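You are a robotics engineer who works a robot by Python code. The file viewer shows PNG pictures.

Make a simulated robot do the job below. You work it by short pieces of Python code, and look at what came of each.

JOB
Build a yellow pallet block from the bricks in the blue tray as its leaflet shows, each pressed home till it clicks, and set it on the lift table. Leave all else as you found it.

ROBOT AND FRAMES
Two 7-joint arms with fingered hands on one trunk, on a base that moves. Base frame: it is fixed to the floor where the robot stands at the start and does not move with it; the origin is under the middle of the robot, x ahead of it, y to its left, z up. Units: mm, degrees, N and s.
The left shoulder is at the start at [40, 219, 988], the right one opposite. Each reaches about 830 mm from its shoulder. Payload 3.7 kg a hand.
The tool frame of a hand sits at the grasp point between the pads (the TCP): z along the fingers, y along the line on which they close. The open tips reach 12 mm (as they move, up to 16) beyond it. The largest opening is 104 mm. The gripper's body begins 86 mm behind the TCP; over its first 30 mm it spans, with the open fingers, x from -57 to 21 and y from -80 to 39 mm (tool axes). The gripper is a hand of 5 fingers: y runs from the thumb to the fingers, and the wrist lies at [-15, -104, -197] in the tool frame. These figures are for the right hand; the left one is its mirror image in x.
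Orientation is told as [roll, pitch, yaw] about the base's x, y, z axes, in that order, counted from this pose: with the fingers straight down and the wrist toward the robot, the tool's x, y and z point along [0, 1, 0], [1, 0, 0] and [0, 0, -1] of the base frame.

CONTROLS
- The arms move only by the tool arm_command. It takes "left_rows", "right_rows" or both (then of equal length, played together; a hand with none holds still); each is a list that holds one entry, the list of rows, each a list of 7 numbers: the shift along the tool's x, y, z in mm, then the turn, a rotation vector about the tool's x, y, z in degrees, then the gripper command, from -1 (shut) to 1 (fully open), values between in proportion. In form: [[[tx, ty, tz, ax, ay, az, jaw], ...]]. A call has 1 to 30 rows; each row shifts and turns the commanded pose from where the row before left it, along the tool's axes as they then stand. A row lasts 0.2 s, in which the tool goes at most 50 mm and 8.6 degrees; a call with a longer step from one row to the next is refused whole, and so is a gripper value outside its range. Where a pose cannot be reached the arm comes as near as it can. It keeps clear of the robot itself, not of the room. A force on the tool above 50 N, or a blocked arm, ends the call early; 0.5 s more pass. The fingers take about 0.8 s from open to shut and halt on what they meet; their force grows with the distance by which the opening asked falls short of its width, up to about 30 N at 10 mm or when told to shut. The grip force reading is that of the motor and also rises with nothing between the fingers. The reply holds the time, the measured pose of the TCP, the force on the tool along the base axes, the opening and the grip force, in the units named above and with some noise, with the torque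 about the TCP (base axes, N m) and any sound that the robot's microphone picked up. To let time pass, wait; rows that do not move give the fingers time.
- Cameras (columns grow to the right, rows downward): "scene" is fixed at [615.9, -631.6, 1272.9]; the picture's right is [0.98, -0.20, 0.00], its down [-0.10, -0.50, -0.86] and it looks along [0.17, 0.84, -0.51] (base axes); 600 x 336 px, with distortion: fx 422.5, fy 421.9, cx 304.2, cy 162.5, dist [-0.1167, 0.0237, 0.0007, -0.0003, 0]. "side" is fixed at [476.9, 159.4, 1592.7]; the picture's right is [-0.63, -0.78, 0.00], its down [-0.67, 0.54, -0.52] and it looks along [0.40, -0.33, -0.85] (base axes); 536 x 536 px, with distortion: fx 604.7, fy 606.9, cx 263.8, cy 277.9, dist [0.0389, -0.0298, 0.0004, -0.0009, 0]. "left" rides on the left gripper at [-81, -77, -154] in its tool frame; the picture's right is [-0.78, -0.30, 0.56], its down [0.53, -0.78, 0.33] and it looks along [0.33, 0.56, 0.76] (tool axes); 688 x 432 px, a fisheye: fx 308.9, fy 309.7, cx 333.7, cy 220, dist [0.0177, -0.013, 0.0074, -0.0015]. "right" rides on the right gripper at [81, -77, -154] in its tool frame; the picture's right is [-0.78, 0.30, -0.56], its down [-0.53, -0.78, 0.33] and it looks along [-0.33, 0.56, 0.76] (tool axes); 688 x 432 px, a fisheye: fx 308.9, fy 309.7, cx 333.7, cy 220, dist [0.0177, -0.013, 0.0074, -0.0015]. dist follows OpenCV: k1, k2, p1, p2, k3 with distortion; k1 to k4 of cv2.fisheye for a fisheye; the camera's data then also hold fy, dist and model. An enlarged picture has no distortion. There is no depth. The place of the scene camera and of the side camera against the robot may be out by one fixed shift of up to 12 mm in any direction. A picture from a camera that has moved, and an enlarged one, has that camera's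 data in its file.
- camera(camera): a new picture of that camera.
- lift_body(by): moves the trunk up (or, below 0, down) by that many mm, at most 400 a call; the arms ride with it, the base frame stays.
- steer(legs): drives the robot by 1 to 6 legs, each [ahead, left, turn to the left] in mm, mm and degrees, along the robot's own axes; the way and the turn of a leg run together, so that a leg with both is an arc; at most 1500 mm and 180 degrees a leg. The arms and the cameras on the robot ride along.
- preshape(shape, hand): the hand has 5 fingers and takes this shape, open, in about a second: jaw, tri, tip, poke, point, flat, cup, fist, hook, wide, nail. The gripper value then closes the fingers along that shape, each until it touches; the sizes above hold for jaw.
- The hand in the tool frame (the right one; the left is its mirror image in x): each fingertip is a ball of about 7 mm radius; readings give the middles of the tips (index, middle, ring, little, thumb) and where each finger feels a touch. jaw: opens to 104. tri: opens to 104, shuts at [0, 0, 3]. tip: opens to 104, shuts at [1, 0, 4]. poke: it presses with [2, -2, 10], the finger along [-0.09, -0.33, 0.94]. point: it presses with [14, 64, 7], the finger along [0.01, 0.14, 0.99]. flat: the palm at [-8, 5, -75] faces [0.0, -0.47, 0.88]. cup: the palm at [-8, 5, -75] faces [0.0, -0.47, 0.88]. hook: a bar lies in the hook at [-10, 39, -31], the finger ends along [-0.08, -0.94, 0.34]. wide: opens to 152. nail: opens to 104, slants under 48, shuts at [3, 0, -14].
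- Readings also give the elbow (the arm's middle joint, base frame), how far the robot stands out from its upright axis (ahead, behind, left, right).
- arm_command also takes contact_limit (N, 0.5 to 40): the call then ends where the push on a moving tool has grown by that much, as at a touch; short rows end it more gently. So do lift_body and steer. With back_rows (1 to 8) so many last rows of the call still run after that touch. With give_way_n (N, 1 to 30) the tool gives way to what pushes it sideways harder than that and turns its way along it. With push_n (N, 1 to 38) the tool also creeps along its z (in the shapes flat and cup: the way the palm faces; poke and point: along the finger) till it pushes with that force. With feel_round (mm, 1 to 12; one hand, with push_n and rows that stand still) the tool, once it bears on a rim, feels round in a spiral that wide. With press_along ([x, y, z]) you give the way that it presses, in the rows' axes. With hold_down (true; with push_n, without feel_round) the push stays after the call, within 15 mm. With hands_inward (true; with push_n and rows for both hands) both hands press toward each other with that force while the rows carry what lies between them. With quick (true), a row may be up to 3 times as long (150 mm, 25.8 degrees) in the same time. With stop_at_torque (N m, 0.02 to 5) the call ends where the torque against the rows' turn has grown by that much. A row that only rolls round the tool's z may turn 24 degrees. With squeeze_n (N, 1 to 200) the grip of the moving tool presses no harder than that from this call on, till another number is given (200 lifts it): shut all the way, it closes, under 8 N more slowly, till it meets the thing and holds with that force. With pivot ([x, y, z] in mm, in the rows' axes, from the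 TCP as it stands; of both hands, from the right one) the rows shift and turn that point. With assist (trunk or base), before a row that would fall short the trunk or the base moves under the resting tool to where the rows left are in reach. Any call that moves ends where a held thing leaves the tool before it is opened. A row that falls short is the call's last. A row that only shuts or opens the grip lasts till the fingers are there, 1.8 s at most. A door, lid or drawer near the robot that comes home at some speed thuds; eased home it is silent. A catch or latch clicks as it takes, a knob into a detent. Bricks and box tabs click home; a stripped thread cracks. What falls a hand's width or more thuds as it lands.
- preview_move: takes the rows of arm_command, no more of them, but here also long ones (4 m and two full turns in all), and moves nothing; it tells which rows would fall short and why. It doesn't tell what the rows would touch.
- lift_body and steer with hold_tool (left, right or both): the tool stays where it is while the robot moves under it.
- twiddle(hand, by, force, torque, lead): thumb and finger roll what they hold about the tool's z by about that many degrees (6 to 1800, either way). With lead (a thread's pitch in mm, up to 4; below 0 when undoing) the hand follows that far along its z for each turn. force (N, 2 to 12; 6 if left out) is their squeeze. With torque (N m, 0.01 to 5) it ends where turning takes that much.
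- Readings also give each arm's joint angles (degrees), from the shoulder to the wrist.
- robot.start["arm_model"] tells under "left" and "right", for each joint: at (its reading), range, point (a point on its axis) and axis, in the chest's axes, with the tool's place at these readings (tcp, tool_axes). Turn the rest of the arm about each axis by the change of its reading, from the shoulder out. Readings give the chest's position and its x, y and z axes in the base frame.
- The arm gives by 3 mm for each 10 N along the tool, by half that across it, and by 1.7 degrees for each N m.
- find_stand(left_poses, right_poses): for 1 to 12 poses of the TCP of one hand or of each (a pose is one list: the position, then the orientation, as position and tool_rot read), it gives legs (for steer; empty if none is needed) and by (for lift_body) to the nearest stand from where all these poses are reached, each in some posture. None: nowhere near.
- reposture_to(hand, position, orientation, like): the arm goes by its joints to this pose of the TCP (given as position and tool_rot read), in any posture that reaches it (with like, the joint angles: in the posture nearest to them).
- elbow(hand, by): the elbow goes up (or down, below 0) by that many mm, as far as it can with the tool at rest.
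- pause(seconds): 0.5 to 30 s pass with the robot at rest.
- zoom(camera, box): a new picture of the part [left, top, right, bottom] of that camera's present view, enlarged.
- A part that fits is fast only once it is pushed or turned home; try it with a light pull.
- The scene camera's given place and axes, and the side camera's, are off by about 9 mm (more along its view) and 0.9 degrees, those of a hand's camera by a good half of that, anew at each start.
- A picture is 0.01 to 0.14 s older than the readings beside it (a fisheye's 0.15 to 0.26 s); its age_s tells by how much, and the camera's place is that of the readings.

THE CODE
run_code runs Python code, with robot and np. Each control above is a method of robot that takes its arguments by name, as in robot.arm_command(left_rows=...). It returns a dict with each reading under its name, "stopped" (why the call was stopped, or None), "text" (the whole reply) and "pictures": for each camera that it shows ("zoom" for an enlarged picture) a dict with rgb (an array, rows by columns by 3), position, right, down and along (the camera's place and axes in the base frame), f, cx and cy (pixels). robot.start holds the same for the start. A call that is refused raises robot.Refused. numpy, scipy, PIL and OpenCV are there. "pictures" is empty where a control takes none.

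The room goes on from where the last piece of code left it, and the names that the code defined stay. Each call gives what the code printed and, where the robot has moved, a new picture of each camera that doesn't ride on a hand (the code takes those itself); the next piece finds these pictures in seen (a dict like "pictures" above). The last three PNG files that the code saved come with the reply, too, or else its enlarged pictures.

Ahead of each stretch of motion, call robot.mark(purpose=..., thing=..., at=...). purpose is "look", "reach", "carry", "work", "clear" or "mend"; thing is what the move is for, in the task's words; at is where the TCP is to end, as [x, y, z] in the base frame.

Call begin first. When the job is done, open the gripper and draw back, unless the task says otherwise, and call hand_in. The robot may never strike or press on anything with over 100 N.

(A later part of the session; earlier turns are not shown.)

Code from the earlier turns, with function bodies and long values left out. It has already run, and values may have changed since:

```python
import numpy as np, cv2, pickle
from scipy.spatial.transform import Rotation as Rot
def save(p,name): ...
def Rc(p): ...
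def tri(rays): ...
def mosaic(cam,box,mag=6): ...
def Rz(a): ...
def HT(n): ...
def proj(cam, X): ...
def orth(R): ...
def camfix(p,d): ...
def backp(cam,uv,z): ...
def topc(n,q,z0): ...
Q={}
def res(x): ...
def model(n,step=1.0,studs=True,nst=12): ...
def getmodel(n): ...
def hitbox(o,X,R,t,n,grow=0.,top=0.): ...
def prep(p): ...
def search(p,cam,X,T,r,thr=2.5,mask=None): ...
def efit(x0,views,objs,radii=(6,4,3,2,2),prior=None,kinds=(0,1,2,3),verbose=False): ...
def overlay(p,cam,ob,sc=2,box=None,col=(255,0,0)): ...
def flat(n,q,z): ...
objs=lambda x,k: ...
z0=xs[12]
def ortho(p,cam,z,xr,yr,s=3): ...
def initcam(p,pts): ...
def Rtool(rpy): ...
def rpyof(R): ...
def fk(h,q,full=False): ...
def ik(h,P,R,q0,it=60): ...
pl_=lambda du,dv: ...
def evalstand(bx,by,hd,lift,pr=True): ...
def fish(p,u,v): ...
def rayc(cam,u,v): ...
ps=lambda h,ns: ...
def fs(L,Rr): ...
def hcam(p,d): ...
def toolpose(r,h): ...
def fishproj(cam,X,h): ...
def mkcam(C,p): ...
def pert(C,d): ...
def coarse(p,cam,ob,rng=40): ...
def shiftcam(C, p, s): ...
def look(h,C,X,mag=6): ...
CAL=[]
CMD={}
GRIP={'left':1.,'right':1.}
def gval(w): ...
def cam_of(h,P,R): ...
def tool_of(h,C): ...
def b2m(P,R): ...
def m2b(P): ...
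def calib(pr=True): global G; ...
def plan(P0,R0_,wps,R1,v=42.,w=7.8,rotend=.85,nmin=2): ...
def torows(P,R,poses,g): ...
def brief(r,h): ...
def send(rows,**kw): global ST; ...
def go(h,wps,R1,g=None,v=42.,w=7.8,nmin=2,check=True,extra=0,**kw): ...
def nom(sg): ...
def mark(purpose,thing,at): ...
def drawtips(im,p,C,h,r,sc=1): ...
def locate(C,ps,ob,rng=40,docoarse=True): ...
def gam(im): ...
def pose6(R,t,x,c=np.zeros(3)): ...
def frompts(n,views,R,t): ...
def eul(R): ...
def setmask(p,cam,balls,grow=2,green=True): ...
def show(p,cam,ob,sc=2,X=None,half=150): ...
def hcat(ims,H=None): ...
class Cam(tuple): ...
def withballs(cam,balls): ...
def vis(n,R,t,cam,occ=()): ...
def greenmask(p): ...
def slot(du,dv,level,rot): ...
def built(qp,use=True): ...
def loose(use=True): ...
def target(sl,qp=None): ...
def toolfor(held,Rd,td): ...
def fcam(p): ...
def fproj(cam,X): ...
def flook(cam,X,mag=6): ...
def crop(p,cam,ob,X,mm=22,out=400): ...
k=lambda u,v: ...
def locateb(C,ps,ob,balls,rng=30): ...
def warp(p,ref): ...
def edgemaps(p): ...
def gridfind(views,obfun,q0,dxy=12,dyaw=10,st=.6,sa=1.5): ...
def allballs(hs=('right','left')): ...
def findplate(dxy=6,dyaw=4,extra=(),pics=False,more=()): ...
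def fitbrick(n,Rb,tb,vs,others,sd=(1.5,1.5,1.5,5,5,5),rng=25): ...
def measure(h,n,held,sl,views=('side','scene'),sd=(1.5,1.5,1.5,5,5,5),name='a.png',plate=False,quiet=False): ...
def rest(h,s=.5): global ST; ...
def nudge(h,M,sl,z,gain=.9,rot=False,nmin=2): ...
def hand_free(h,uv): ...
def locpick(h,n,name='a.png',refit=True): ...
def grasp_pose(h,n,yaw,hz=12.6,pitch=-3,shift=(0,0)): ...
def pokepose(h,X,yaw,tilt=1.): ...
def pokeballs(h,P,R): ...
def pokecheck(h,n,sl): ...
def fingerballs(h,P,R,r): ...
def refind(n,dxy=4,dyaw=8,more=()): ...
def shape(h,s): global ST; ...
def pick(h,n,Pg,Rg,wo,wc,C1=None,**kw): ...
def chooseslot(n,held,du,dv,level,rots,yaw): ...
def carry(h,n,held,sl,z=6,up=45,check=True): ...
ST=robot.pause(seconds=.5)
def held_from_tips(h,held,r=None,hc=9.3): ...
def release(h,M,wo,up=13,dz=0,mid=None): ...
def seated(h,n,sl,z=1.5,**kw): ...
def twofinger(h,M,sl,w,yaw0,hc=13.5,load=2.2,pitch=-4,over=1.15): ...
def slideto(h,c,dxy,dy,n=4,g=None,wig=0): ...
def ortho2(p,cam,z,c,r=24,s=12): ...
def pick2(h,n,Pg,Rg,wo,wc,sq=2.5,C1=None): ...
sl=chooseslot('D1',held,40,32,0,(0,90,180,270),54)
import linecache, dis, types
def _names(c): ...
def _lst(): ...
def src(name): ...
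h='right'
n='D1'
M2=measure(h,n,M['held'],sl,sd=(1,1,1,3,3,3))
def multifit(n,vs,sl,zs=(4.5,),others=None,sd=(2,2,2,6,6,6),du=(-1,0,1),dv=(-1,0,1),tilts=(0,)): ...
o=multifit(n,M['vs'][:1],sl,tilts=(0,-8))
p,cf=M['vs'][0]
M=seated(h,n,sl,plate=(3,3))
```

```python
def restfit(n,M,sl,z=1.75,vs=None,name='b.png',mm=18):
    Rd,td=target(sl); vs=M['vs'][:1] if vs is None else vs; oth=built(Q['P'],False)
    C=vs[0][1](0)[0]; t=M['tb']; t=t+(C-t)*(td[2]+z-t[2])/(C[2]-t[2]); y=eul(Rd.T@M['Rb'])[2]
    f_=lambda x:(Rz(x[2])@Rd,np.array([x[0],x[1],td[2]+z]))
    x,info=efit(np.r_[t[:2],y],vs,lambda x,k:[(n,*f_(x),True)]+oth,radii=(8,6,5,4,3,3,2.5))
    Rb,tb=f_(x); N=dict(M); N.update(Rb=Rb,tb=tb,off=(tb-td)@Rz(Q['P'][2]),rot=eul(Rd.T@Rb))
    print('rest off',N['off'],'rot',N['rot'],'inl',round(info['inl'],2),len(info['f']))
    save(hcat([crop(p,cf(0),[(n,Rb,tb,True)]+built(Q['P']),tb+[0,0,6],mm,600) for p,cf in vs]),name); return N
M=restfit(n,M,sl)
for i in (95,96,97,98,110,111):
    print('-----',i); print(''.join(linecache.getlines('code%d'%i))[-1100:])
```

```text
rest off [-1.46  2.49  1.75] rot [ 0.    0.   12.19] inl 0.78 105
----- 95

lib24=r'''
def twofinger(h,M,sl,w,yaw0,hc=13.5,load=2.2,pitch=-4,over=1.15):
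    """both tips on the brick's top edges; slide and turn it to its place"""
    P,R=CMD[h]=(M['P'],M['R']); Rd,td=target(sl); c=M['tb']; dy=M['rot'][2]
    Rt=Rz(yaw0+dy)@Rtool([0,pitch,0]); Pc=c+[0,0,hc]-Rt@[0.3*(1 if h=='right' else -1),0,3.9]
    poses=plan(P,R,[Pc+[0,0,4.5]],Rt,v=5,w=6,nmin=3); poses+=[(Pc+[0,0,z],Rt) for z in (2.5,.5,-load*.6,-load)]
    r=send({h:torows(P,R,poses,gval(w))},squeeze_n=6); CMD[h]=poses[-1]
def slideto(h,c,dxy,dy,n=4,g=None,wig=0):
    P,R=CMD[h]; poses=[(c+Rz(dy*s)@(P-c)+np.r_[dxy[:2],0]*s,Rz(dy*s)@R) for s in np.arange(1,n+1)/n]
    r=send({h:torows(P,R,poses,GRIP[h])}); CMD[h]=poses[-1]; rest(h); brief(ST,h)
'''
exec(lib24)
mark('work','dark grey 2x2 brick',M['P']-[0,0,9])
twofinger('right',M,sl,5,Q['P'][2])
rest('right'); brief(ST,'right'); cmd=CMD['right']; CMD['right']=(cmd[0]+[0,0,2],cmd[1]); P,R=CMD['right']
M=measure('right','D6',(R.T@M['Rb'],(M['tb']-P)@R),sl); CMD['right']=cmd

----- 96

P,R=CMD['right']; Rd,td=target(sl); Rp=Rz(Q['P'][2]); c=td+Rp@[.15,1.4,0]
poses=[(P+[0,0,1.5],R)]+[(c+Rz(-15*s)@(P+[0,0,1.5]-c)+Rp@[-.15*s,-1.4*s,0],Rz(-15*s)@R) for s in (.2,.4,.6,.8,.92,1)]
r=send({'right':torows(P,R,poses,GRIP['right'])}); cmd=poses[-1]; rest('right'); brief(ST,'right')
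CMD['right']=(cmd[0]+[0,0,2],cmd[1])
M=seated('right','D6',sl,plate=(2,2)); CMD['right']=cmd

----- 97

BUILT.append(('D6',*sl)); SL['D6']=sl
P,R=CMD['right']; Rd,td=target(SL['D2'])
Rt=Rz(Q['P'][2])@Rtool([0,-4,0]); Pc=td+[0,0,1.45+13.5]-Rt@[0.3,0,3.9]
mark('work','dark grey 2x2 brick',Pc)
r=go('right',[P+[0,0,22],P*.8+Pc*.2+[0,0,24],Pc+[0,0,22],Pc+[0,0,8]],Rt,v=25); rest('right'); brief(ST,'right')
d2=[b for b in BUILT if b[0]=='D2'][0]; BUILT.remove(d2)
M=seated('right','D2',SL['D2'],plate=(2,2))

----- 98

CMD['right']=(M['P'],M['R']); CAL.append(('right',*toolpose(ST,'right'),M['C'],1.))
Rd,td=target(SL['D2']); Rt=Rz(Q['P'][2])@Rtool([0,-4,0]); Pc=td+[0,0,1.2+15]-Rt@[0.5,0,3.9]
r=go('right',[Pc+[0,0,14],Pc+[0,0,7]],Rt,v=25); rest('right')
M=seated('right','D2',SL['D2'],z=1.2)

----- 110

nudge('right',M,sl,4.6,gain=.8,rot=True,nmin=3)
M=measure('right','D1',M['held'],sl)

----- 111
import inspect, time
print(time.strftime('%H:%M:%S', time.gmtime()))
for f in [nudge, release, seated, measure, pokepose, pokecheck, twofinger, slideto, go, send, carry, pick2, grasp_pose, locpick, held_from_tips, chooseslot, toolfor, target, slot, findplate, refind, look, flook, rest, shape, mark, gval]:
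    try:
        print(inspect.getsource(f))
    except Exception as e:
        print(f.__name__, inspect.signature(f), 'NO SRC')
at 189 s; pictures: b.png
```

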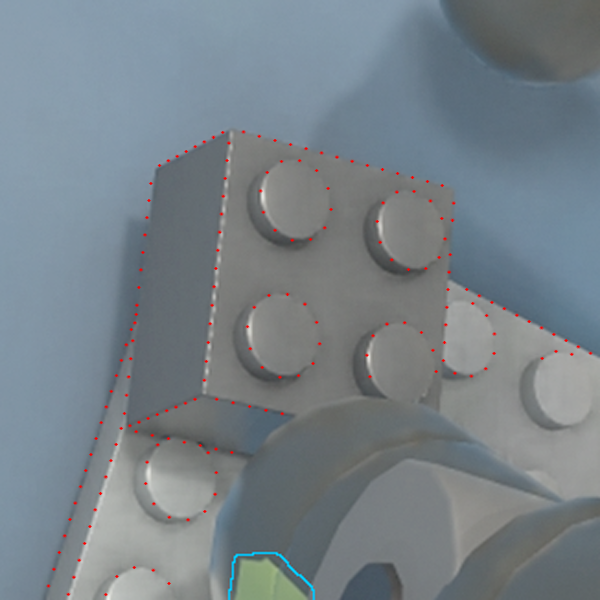

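```python
mark('work','dark 2x2 brick (fourth foot)',M['P']-[0,0,8])
M0=M
twofinger('right',M,sl,4,Q['P'][2])
rest('right'); brief(ST,'right'); cmd=CMD['right']; CMD['right']=(cmd[0]+[0,0,2],cmd[1]); P,R=CMD['right']
M=measure('right','D1',(R.T@M['Rb'],(M['tb']-P)@R),sl,views=()); CMD['right']=cmd
M=restfit(n,M,sl)
```

```text
right t 190.7 stop None pos [781.92  40.53 779.66] rot [0.1, -4.2, 67.0] F [0.3, -1.9, 6.1] w 3.5 gf 0.1 tips [1.1, 8.5, 4.1] [0.1, -9.9, 2.2] elb [625.7, -342.2, 1034.8]
    ["right joints allow a turn about the tool's z of: [190.0, -110.0]"]
right t 191.5 stop None pos [781.83  40.43 779.26] rot [0.1, -4.2, 67.0] F [0.8, -0.9, 2.4] w 3.5 gf 0.0 tips [1.1, 8.5, 4.1] [0.1, -9.9, 2.2] elb [625.7, -342.2, 1034.8]
    ['left_mean force: [-0.36, 0.13, 0.13]', 'right_mean force: [0.69, -0.43, 4.02]']
tool [781.36  40.42 778.8 ] [ 0.15 -4.34 67.08] err [ 0.73 -0.19  0.33] inl 0.68 [-4  0]
brick off (u,v,z) [-0.54  2.68  1.28] rot [ 0.9  -0.29 19.6 ] inl 0.95 [(56, 63)] sd [0.44 0.24 0.68 0.55 0.53 0.35] slip [-0.42  1.01 -0.81 -0.94 -0.79  7.46]
   tips in brick [array([-7.56,  1.16, 14.57]), array([10.91, -0.24, 15.  ])]
rest off [-0.98  2.99  1.75] rot [ 0.    0.   19.37] inl 0.84 56
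at 192 s; pictures: scene, side, a.png, b.png
```

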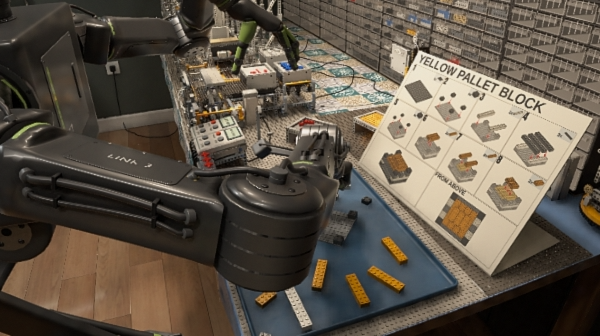

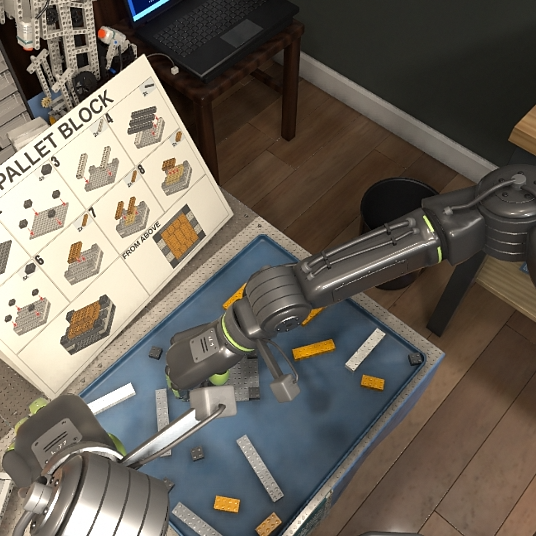

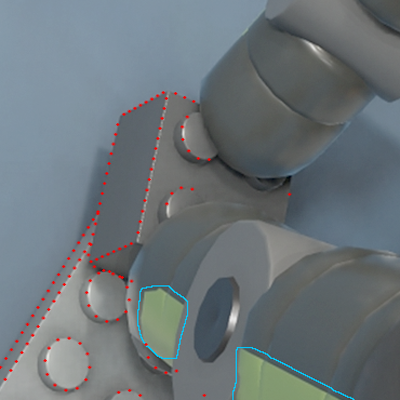

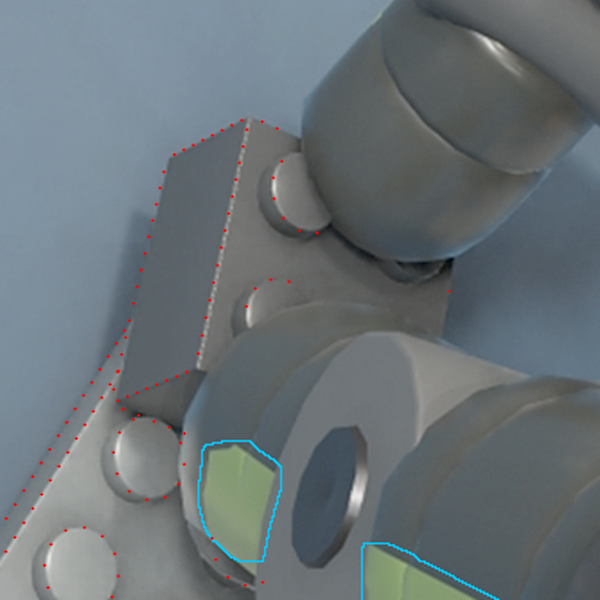

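```python
def slide(h,M,sl,lift=0,gain=1.,fr=(.2,.4,.6,.8,.92,1)):
    P,R=CMD[h]; Rp=Rz(Q['P'][2]); c=M['tb']; dy=-M['rot'][2]*gain; d=-Rp@np.r_[M['off'][:2],0]*gain; P1=P+[0,0,lift]
    poses=([(P1,R)] if lift else [])+[(c+Rz(dy*s)@(P1-c)+d*s,Rz(dy*s)@R) for s in fr]
    r=send({h:torows(P,R,poses,GRIP[h])}); CMD[h]=poses[-1]; rest(h); brief(ST,h)
def seat2(h,n,sl,dz=1.,z=1.75,**kw):
    cmd=CMD[h]; CMD[h]=(cmd[0]+[0,0,dz],cmd[1]); M=seated(h,n,sl,z=z,**kw); CMD[h]=cmd; return M
slide(h,M,sl,lift=.8)
M=seat2(h,n,sl,plate=(3,3),views=())
M=restfit(n,M,sl)
```

```text
right t 197.0 stop None pos [783.33  38.43 778.56] rot [0.0, -4.2, 47.8] F [-0.2, -1.7, 5.9] w 3.5 gf 0.0 tips [1.1, 8.5, 4.1] [0.1, -9.9, 2.2] elb [621.3, -337.3, 1016.6]
    ["right joints allow a turn about the tool's z of: [170.0, -130.0]"]
right t 197.7 stop None pos [783.33  38.53 778.56] rot [-0.1, -4.1, 48.0] F [1.0, -2.5, 5.1] w 3.5 gf 0.0 tips [1.1, 8.5, 4.1] [0.1, -9.9, 2.2] elb [621.3, -337.3, 1016.6]
    ['left_mean force: [0.09, -0.18, 0.22]', 'right_mean force: [0.26, -0.66, 3.54]']
plate [786.46 -10.27  55.  ] moved [-0.1   0.12  0.05] inl 0.79 1979
tool [783.14  39.79 779.07] [-0.01 -4.2  48.18] err [-0.13  0.14  0.8 ] inl 0.77 [-3  1]
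brick off (u,v,z) [-0.37  2.33  2.18] rot [ 0.15 -1.33  1.71] inl 0.83 [(64, 71)] sd [0.51 0.1  0.74 0.42 0.52 0.36] slip [-2.11  1.07 -0.37 -1.33  0.76  1.36]
   tips in brick [array([-7.91,  3.14, 14.07]), array([10.53,  1.38, 14.19])]
rest off [0.01 2.13 1.75] rot [0.   0.   2.08] inl 0.78 65
at 198 s; pictures: scene, side, a.png, b.png
```

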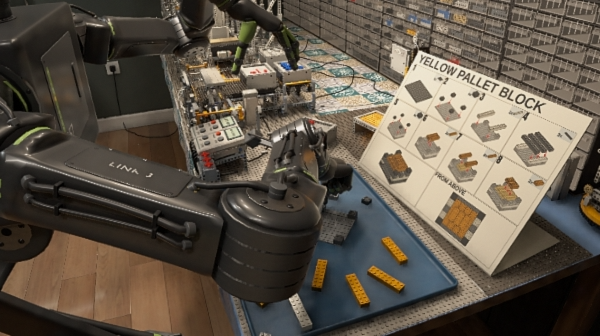

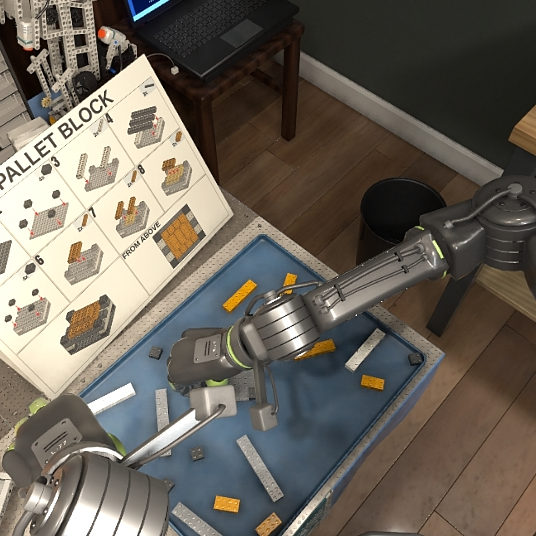

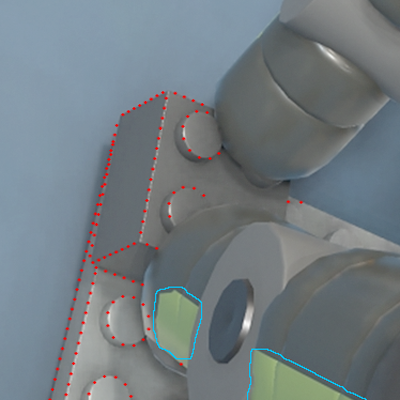

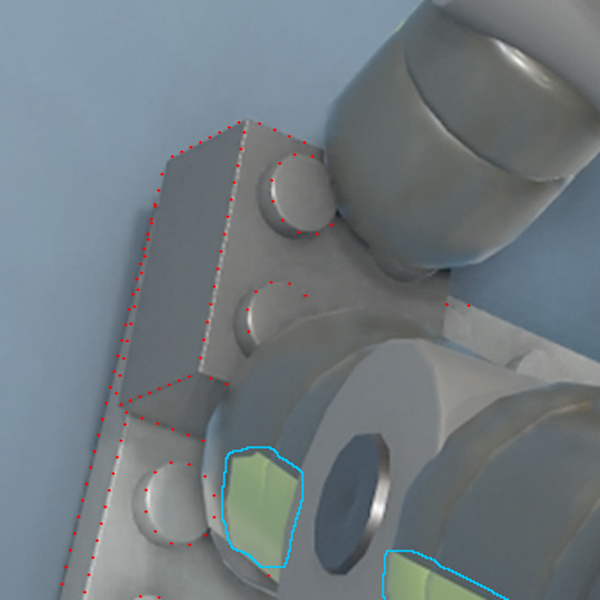

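```python
slide(h,M,sl,gain=1.05,fr=(.35,.7,1))
M=seat2(h,n,sl,plate=(2,2),views=())
M=restfit(n,M,sl)
```

```text
right t 199.6 stop None pos [787.23  38.74 777.46] rot [-0.1, -4.1, 45.7] F [-0.6, -1.4, 4.3] w 3.5 gf 0.0 tips [1.1, 8.5, 4.1] [0.1, -9.9, 2.2] elb [621.1, -339.1, 1014.6]
    ["right joints allow a turn about the tool's z of: [170.0, -130.0]"]
right t 200.3 stop None pos [786.73  39.14 777.66] rot [0.0, -4.1, 45.7] F [1.2, -0.8, 3.3] w 3.5 gf 0.0 tips [1.1, 8.5, 4.1] [0.1, -9.9, 2.2] elb [618.0, -337.0, 1015.6]
    ['left_mean force: [-0.14, 0.37, 0.01]', 'right_mean force: [0.89, -0.95, 2.95]']
plate [786.45 -10.28  54.96] moved [-0.01 -0.01 -0.05] inl 0.82 1867
tool [786.06  38.56 777.53] [ 0.02 -4.06 45.84] err [ 1.05  0.27 -0.74] inl 0.76 [-3  4]
brick off (u,v,z) [1.21 0.53 0.85] rot [-4.82  5.91  2.44] inl 0.85 [(20, 66)] sd [0.83 0.15 1.13 0.7  0.94 0.84] slip [-0.68  0.38 -0.2   7.53  0.77  2.4 ]
   tips in brick [array([-8.56,  3.69, 13.21]), array([ 9.6 ,  0.76, 15.44])]
rest off [0.31 0.69 1.75] rot [ 0.    0.   -1.66] inl 0.61 23
at 201 s; pictures: scene, side, a.png, b.png
```

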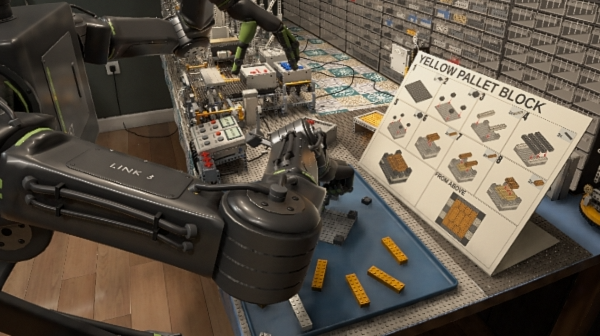

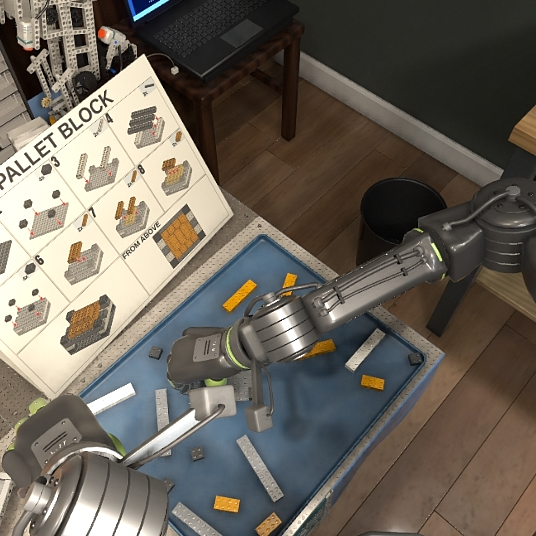

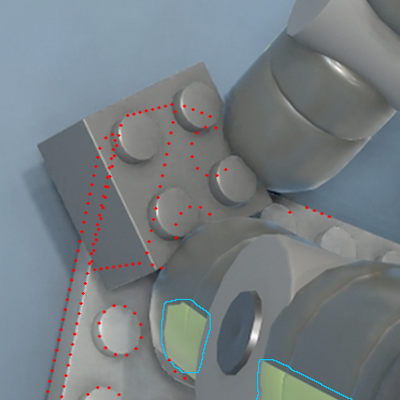

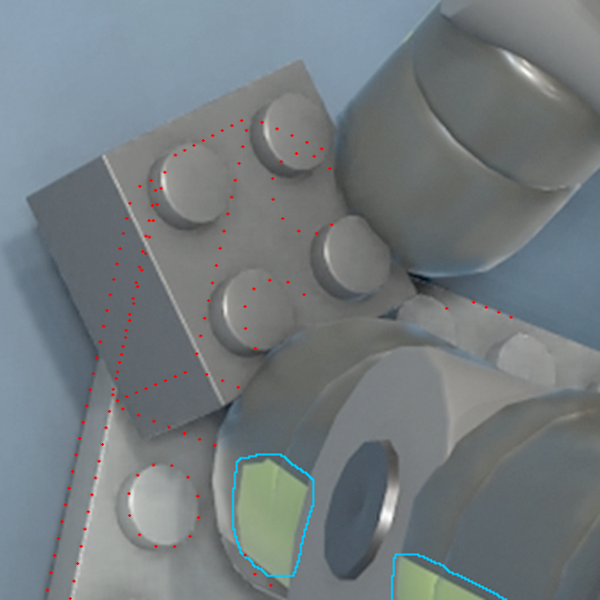

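```python
def searchrest(n,vs,sl,z=1.75,dxy=7,yaws=range(-45,45,15),name='b.png',mm=20,du0=(0,0)):
    Rd,td=target(sl); Rp=Rz(Q['P'][2]); oth=built(Q['P'],False); y0=eul(Rd)[2]; best=None; c=td+Rp@np.r_[du0,0]
    for y in yaws:
        q,info=gridfind([(p,cf(0)) for p,cf in vs],lambda q:[(n,Rz(q[2]),np.array([q[0],q[1],td[2]+z]),True)]+oth,np.r_[c[:2],y0+y],dxy,7.5,.5,2.5)
        sc=(abs(info['f'])<.8).sum()
        if best is None or sc>best[0]: best=(sc,q,info)
    _,q,info=best; Rb,tb=Rz(q[2]),np.array([q[0],q[1],td[2]+z])
    x,info=efit(np.zeros(6),vs,lambda x,k:[(n,*pose6(Rb,tb,x,np.array([0,0,4.8])),True)]+oth,radii=(6,5,4,3,3,2.5),prior=lambda x:x/np.array([2,2,.3,5,5,5]))
    Rb,tb=pose6(Rb,tb,x,np.array([0,0,4.8]))
    print('off',(tb-td)@Rp,'rot',eul(Rd.T@Rb),round(info['inl'],2),len(info['f']))
    save(hcat([crop(p,cf(0),[(n,Rb,tb,True)]+built(Q['P']),tb+[0,0,6],mm,600) for p,cf in vs]),name)
    return dict(Rb=Rb,tb=tb,off=(tb-td)@Rp,rot=eul(Rd.T@Rb))
N=searchrest(n,M['vs'][:1],sl); M.update(N)
Rp=Rz(Q['P'][2]); td=target(sl)[1]
print([(M['P']+M['R']@np.array(ST['right_fingertips'][k_])-td)@Rp for k_ in (0,4)], ST['right_touch'])
```

```text
off [2.29 5.8  1.66] rot [  0.84   0.69 -47.42] 0.79 94
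Traceback (most recent call last):
  File "code126", line 15, in <module>
    print([(M['P']+M['R']@np.array(ST['right_fingertips'][k_])-td)@Rp for k_ in (0,4)], ST['right_touch'])
                                                                                        ~~^^^^^^^^^^^^^^^
KeyError: 'right_touch'
at 201 s; pictures: b.png
```

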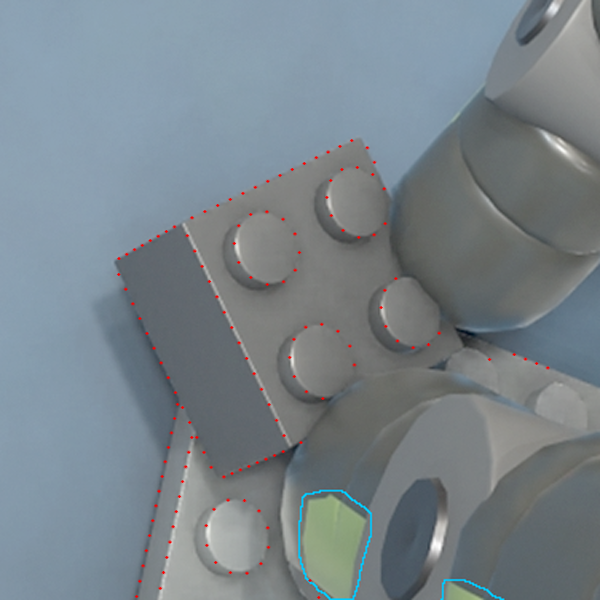

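```python
P,R=CMD[h]=(M['P'],M['R']); c=M['tb']; yb=eul(M['Rb'])[2]; yw=(yb-8+45)%90-45+8; print(yw)
Rt=Rz(yw)@Rtool([0,-1,0]); Pt=np.r_[c[:2],789.]-(Rt@[0,0,3.5])*[1,1,0]
mark('mend','dark 2x2 brick (fourth foot)',Pt)
poses=[(P+[0,0,.7],R),(P+[0,0,3],R),(P+[0,0,8],R)]
poses+=plan(poses[-1][0],R,[np.r_[P[:2],790],Pt],Rt,v=10)
r=send({h:torows(P,R,poses,[gval(12),gval(20)]+[gval(24)]*(len(poses)-2))}); CMD[h]=poses[-1]; rest(h)
P,R=CMD[h]; M=measure(h,n,(R.T@M['Rb'],(M['tb']-P)@R),sl,plate=(2,2))
```

```text
7.536423326898671
right t 203.4 stop None pos [778.91  45.74 789.55] rot [0.2, -1.1, 7.4] F [-0.3, -0.1, 0.4] w 22.5 gf 0.0 tips [0.0, 18.9, 3.8] [0.5, -19.5, 3.6] elb [627.0, -280.8, 994.8]
    ["right joints allow a turn about the tool's z of: [90.0, -160.0]"]
plate [786.47 -10.18  55.01] moved [0.02 0.1  0.06] inl 0.77 2140
tool [779.05  46.6  789.62] [ 0.05 -1.1   7.54] err [-0.68  0.56  0.62] inl 0.79 [ 1 -1]
brick off (u,v,z) [-0.53  6.55  2.37] rot [  3.97  -1.01 -48.02] inl 0.57 [(45, 117), (77, 146)] sd [0.06 0.06 0.09 0.61 0.56 0.31] slip [-1.52 -2.09  0.08 -3.39  1.38 -0.54]
   tips in brick [array([-20.35,  -0.6 ,  24.75]), array([18.04, -0.82, 23.55])]
at 204 s; pictures: scene, side, a.png
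```

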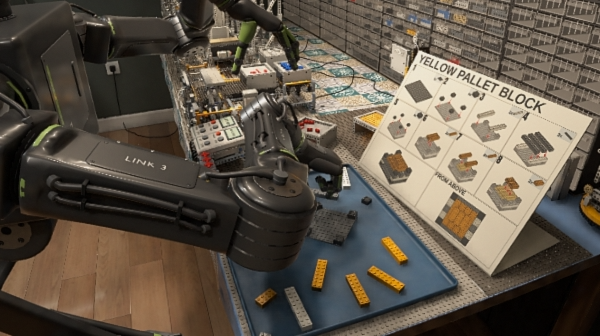

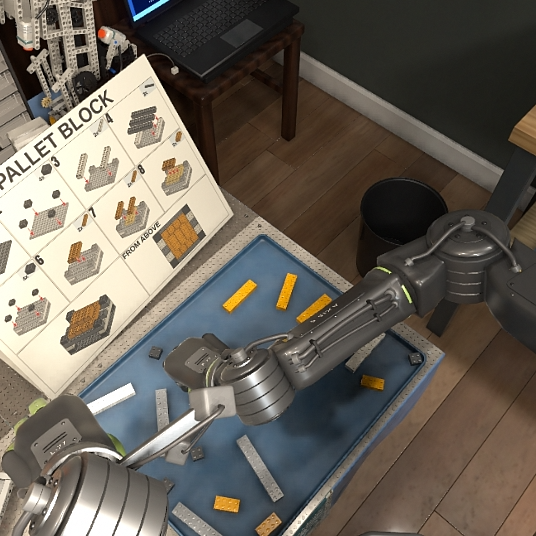

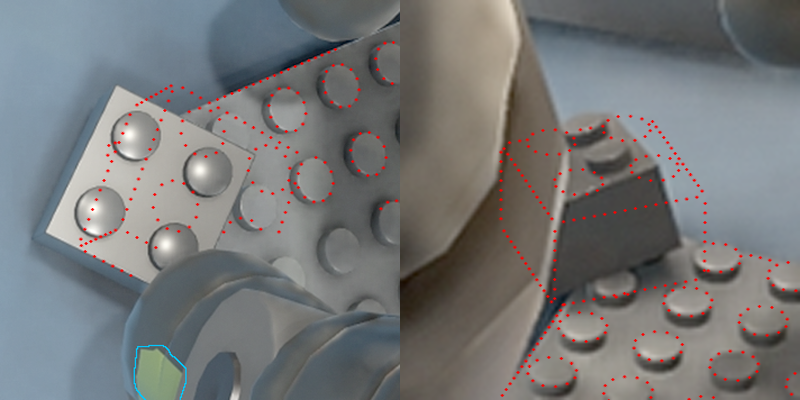

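```python
def tiltfit(n,vs,inits,sd=(4,4,4,12,12,12),mm=20,name='b.png'):
    oth=built(Q['P'],False); cen=np.array([0,0,4.8]); out=[]
    for R0_,t0 in inits:
        try:
            Rb,tb,x,info=fitbrick(n,R0_,t0,vs,oth,sd,rng=60)
            out.append((int((abs(info['f'])<.7).sum()),Rb,tb,info))
        except Exception as e: pass
    out.sort(key=lambda o:-o[0]); Rp=Rz(Q['P'][2]); o0=np.r_[Q['P'][:2],z0]
    for o in out[:4]: print(o[0],round(o[3]['inl'],2),(o[2]-o0)@Rp,eul(Rp.T@o[1]),'up',o[1][:,2]@Rp)
    _,Rb,tb,info=out[0]
    save(hcat([crop(p,cf(0),[(n,Rb,tb,True)]+built(Q['P']),tb+[0,0,6],mm,500) for p,cf in vs]),name)
    return Rb,tb
Rp=Rz(Q['P'][2]); o0=np.r_[Q['P'][:2],z0]; ini=[]
for tl in (15,25):
    for az in (70,100,130):
        for yw_ in (-47,-35):
            for dv_ in (39,42):
                ax=np.array([-np.sin(np.radians(az)),np.cos(np.radians(az)),0])
                ini.append((Rp@Rot.from_rotvec(ax*np.radians(tl)).as_matrix()@Rz(180+yw_),o0+Rp@[42,dv_,4]))
Rb,tb=tiltfit(n,M['vs'][:1]+M['vs'][2:],ini)
```

```text
92 0.82 [41.62 39.43  0.78] [ 14.5   11.55 132.83] up [0.05 0.31 0.95]
91 0.81 [41.63 39.45  0.81] [ 14.47  11.6  132.82] up [0.05 0.31 0.95]
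91 0.81 [41.62 39.45  0.81] [ 14.5   11.55 132.83] up [0.05 0.31 0.95]
91 0.81 [41.62 39.43  0.77] [ 14.48  11.58 132.84] up [0.05 0.31 0.95]
at 204 s; pictures: b.png
```

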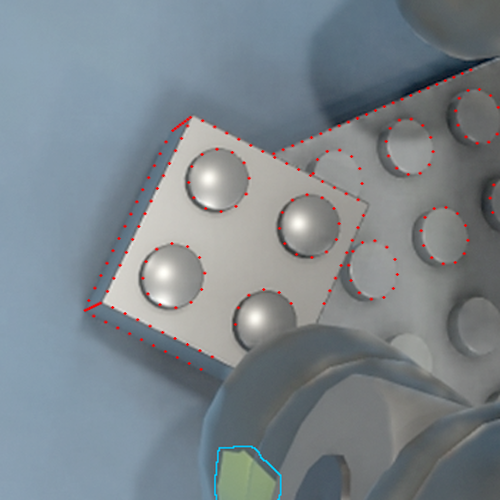

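```python
print([p['cam'] for p,_ in M['vs']])
C0=M['C'][0]; ini=[(Rb,tb+(C0-tb)/(C0-tb)[2]*d) for d in (1,2,3,4)]
Rb,tb=tiltfit(n,M['vs'],ini,sd=(2,2,2,4,4,4))
cor=np.array([[a,b,0] for a in (-7.9,7.9) for b in (-7.9,7.9)])@Rb.T+tb; print((cor-o0)@Rp)
```

```text
['right', 'scene']
127 0.62 [41.72 41.14  3.58] [ 14.13  11.23 132.31] up [0.05 0.3  0.95]
125 0.62 [41.69 41.12  3.59] [ 14.32  11.24 132.28] up [0.06 0.31 0.95]
99 0.54 [40.83 39.94  3.17] [ 20.74  11.35 132.41] up [0.14 0.37 0.92]
97 0.52 [40.82 39.94  3.16] [ 20.8   11.32 132.36] up [0.14 0.37 0.92]
[[52.85 40.29  3.23]
 [41.01 30.53  7.01]
 [42.42 51.75  0.15]
 [30.58 41.99  3.94]]
at 204 s; pictures: b.png
```

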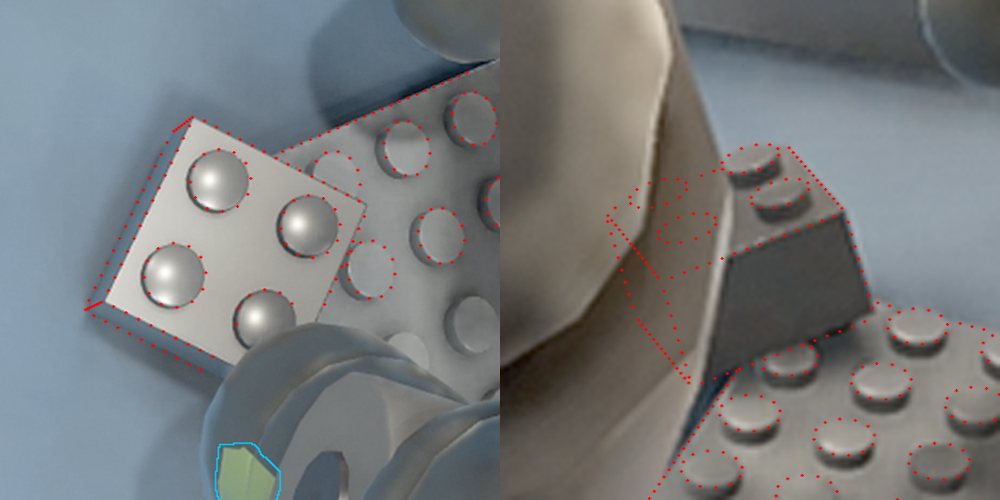

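```python
CMD[h]=(M['P'],M['R']); CAL.append((h,*toolpose(ST,h),M['C'],1.))
ax=-Rb[:,0]; yw=np.degrees(np.arctan2(ax[1],ax[0])); print(yw,ax)
side=np.array([-np.sin(np.radians(yw)),np.cos(np.radians(yw)),0]); roll=np.degrees(np.arcsin(Rb[:,2]@side)); print('roll',roll)
Rg=Rz(yw)@Rtool([-roll*.4,-7,0]); print(-Rg[:,2]@side)
mid=tb+Rb@[0,0,7.0]; mid[2]=z0+10.2; Pg=mid-Rg@[0.3,-.7,3.4]; print(Pg,CMD[h][0])
mark('mend','dark 2x2 brick (fourth foot)',Pg)
P,R=CMD[h]; poses=plan(P,R,[Pg-Rg[:,2]*12,Pg-Rg[:,2]*4,Pg],Rg,v=4.5,w=3,nmin=4); kk=len(poses); poses+=[poses[-1]]*3
r=send({h:torows(P,R,poses,[gval(22)]*(kk+1)+[gval(8)]*2)},squeeze_n=2.5); CMD[h]=poses[-1]; rest(h); brief(ST,h)
P,R=CMD[h]; M=measure(h,n,(R.T@Rb,(tb-P)@R),sl,sd=(2,2,2,8,8,8),plate=(2,2))
```

```text
7.319049244116495 [0.97 0.12 0.19]
roll 14.130488126165844
0.09848949037884315
[775.42  49.19 770.  ] [779.05  46.6  789.62]
right t 207.0 stop None pos [775.02  50.22 769.95] rot [-5.4, -6.8, 7.0] F [0.7, 0.4, 1.7] w 13.3 gf 2.8 tips [0.8, 9.6, 3.0] [-0.1, -11.7, 2.0] elb [624.9, -257.5, 982.5]
    ['left_mean force: [0.16, 0.12, 0.15]', 'right_mean force: [-0.17, 0.14, 2.77]', "right joints allow a turn about the tool's z of: [110.0, -170.0]"]
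right t 207.5 stop None pos [775.02  50.12 769.95] rot [-5.4, -6.8, 7.0] F [-0.3, -0.1, 1.3] w 13.4 gf 2.4 tips [0.8, 9.6, 3.0] [0.5, -12.8, 1.9] elb [624.9, -257.5, 982.5]
    ['left_mean force: [0.13, 0.11, -0.36]', 'right_mean force: [0.19, 0.21, 0.83]', 'right_touch: [[1.2, 7.1, 2.6], -, -, -, [0.9, -8.3, 1.3]]']
plate [786.49 -10.25  55.02] moved [ 0.02 -0.07  0.01] inl 0.79 2541
tool [775.25  49.62 770.41] [-5.45 -6.75  7.03] err [-0.17  0.44  0.41] inl 0.84 [ 1 -2]
brick off (u,v,z) [0.91 9.87 1.23] rot [ 17.99   4.15 -45.66] inl 0.75 [(66, 70), (82, 84)] sd [0.07 0.04 0.05 0.27 0.51 0.3 ] slip [-0.37 -0.41  0.43 -4.97  6.18  1.81]
   tips in brick [array([-10.45,  -0.21,   7.43]), array([11.96, -0.85,  7.75])]
at 208 s; pictures: scene, side, a.png
```

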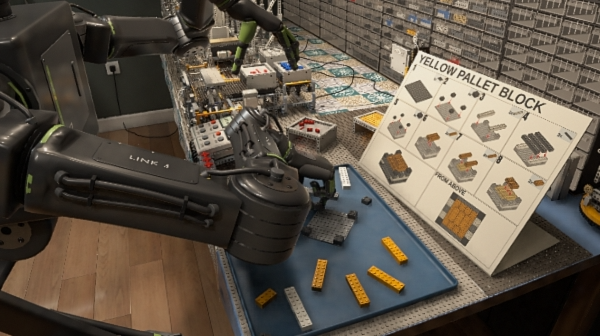

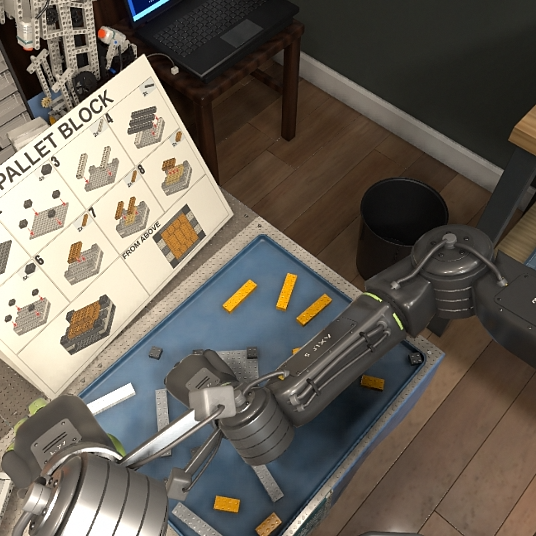

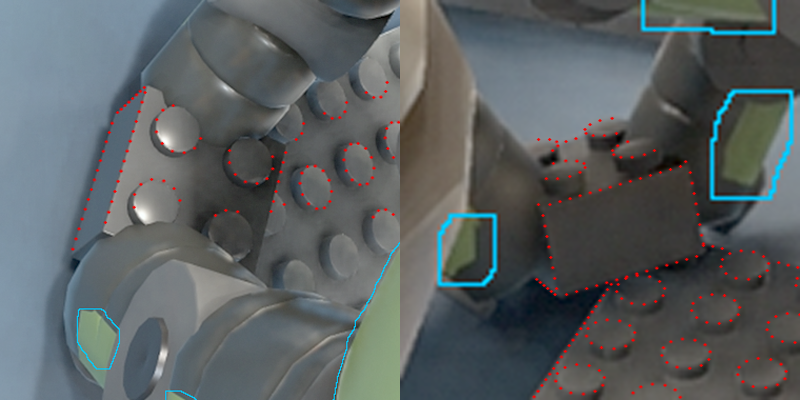

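```python
CMD[h]=(M['P'],M['R']); CAL.append((h,*toolpose(ST,h),M['C'],1.)); held=M['held']
sl=chooseslot(n,held,40,32,0,(0,90,180,270),-35); Rd,td=target(sl)
Pt,Rt=toolfor(held,Rd,td+[0,0,5.2]); print(Pt,rpyof(Rt)); P=CMD[h][0]
wp=[P+[0,0,12],np.r_[Pt[:2]*.5+P[:2]*.5,Pt[2]+7],Pt]
rows=go(h,wp,Rt,v=8,check='only')
```

```text
[783.37  39.88 774.62] [ 12.37  -1.76 -37.98]
every row is in reach
right fingertips at the last pose, as now bent (base frame): [[781.0, 30.0, 769.0], [757.0, 23.0, 820.0], [743.0, 11.0, 824.0], [735.0, 2.0, 828.0], [762.0, 44.0, 769.0]]
at 208 s; pictures: scene, side
```

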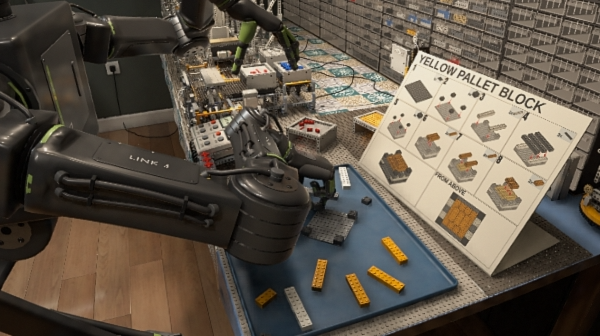

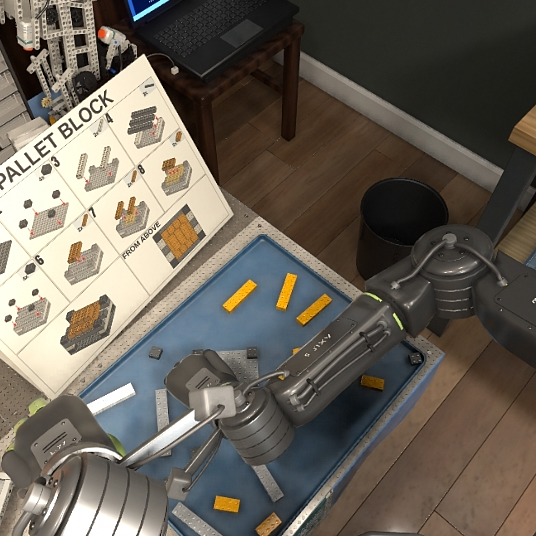

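```python
mark('carry','dark 2x2 brick (fourth foot)',Pt)
P,R=CMD[h]; poses=[(P+[0,0,2.5],R),(P+[0,0,7],R)]; poses+=plan(poses[-1][0],R,[P+[0,0,10],Pt+[0,0,5],Pt],Rt,v=8)
r=send({h:torows(P,R,poses,GRIP[h])}); CMD[h]=poses[-1]; rest(h)
M=measure(h,n,held,sl,plate=(2,2)); print(ST['right_mean force'])
```

```text
right t 210.0 stop None pos [782.53  37.03 772.16] rot [12.4, -1.9, -37.8] F [-0.1, 0.5, -0.4] w 10.3 gf 2.4 tips [0.7, 9.8, 4.0] [-0.5, -12.6, 2.5] elb [609.7, -232.0, 947.1]
    ['right_touch: [[0.2, 6.6, 4.0], -, -, -, [-0.1, -9.3, 3.1]]', "right joints allow a turn about the tool's z of: [60.0, -120.0]"]
plate [786.49 -10.21  55.  ] moved [ 0.    0.04 -0.02] inl 0.81 2245
tool [782.31  38.22 774.76] [ 13.28  -1.68 -37.65] err [-1.07 -1.66  0.14] inl 0.64 [-7 -2]
brick off (u,v,z) [-2.34  0.05  4.68] rot [-2.07 -1.79  1.34] inl 0.76 [(51, 74)] sd [0.2  0.35 0.66 0.7  0.74 0.39] slip [-0.31 -0.48 -0.68  1.94  0.81  0.94]
   tips in brick [array([-10.61,  -0.77,   7.42]), array([11.87, -0.82,  7.24])]
[-0.49, 0.23, -0.05]
at 210 s; pictures: scene, side, a.png
```

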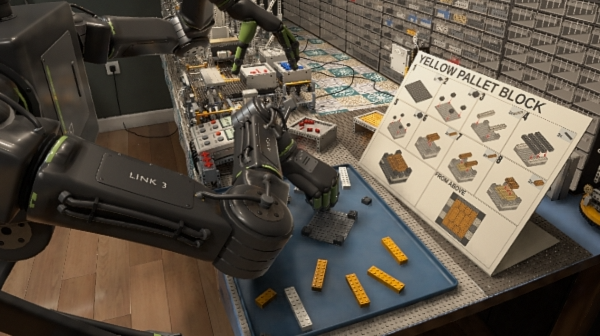

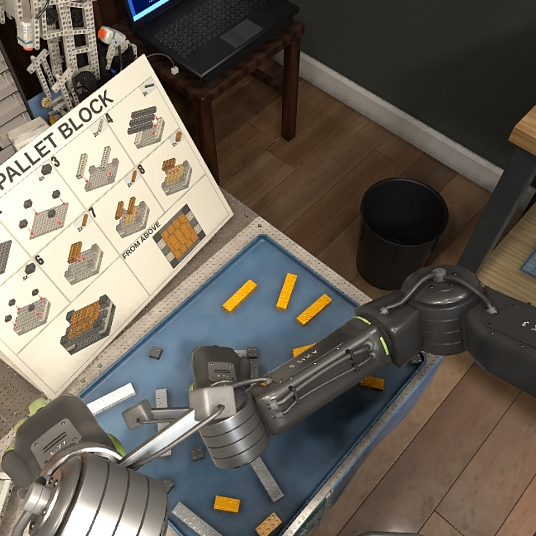

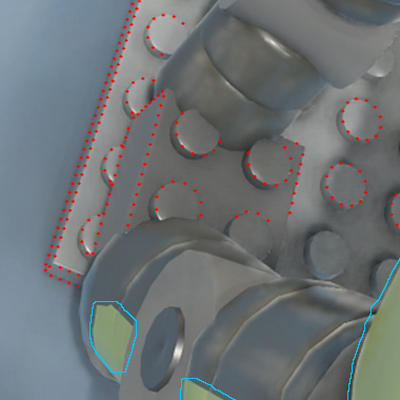

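```python
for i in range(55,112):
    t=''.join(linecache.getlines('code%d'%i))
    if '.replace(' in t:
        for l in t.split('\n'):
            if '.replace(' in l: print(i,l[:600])
q=flook('scene',M['tb']+[0,0,5]); pw=M['pw']
save(hcat([crop(q,fcam(q),[(n,M['Rb'],M['tb'],True)]+built(Q['P']),M['tb']+[0,0,5],25,600),cv2.resize(show(pw,mkcam(M['C'],pw),built(Q['P']),1),(600,600),interpolation=cv2.INTER_AREA)]),'b.png'); print(pw['rgb'].shape,pw['f'],q['rgb'].shape,q['f'])
```

```text
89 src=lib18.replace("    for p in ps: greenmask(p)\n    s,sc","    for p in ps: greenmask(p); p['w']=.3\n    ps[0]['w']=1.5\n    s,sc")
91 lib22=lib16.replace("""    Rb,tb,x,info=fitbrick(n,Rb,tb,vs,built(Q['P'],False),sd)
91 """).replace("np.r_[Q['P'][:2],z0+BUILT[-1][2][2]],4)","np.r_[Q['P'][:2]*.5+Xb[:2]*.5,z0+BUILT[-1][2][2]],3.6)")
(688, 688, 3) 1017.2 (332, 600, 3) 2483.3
at 210 s; pictures: b.png
```

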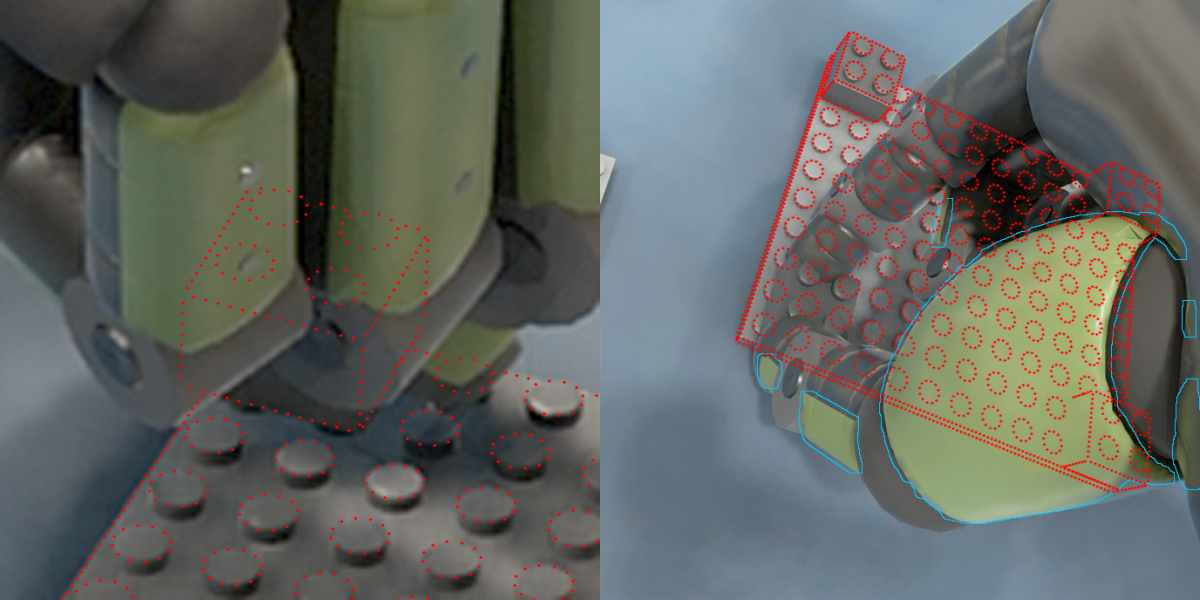

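```python
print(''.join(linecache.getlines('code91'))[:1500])
def locatep(h,C,ps,ob,balls,rng=30,sr=.12,sp=1.3):
    Pc,Rc_=tool_of(h,C); Pr,Rr=b2m(*toolpose(ST,h)); C=cam_of(h,(Pc+Pr)/2,Rr); P0=(Pc+Pr)/2
    s,sc=coarse(ps[0],withballs(mkcam(C,ps[0]),balls),ob,rng)
    dep=(P0-C[0])@C[1][2]; x=np.r_[-(s[0]*C[1][0]+s[1]*C[1][1])*dep/ps[0]['f'],0,0,0]
    def pri(x):
        Pn,Rn=tool_of(h,pert(C,x)); return np.r_[(Pn-P0)/sp,Rot.from_matrix(Rn@Rr.T).as_rotvec(degrees=True)/sr]*PW
    x,info=efit(x,[(q,(lambda x,q=q:withballs(mkcam(pert(C,x),q),balls))) for q in ps],lambda x,k:ob,radii=(8,6,6,4,4,3,3,2.5),prior=pri)
    info['shift']=s; return pert(C,x),info
for PW in (1,2,4):
    ps=[M['pw'],M['vs'][0][0]]; b=fingerballs(h,M['P'],M['R'],ST)
    C1,info=locatep(h,cam_of(h,*CMD[h]),ps,built(Q['P'])+[(n,M['Rb'],M['tb'],False)],b,17)
    P,R=tool_of(h,C1); print(PW,P,rpyof(R),round(info['inl'],2),int((abs(info['f'])<.7).sum()),info['sd'])
p=ps[1]; save(hcat([crop(p,withballs(mkcam(C1,p),b),built(Q['P'])+[(n,M['Rb'],M['tb'],False)],M['tb']+[0,0,5],25,600),cv2.resize(show(pw,withballs(mkcam(C1,pw),b),built(Q['P']),1),(600,600),interpolation=cv2.INTER_AREA)]),'b.png')
```

```text
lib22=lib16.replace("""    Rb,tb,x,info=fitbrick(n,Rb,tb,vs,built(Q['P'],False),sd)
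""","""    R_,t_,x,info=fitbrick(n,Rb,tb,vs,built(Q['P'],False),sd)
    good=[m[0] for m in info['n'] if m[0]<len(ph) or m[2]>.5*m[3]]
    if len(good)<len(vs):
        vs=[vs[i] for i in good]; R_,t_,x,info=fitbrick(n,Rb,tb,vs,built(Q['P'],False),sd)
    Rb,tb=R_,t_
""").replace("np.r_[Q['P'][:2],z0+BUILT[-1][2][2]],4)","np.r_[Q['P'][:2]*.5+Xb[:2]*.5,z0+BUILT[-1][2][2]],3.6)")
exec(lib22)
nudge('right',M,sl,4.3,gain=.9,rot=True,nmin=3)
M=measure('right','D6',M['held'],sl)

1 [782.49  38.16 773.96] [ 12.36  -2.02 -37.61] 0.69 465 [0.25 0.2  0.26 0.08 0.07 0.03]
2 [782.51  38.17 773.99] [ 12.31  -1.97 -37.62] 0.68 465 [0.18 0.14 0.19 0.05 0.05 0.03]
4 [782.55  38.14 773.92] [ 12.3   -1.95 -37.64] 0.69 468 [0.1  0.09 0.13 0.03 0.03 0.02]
at 210 s; pictures: b.png
```

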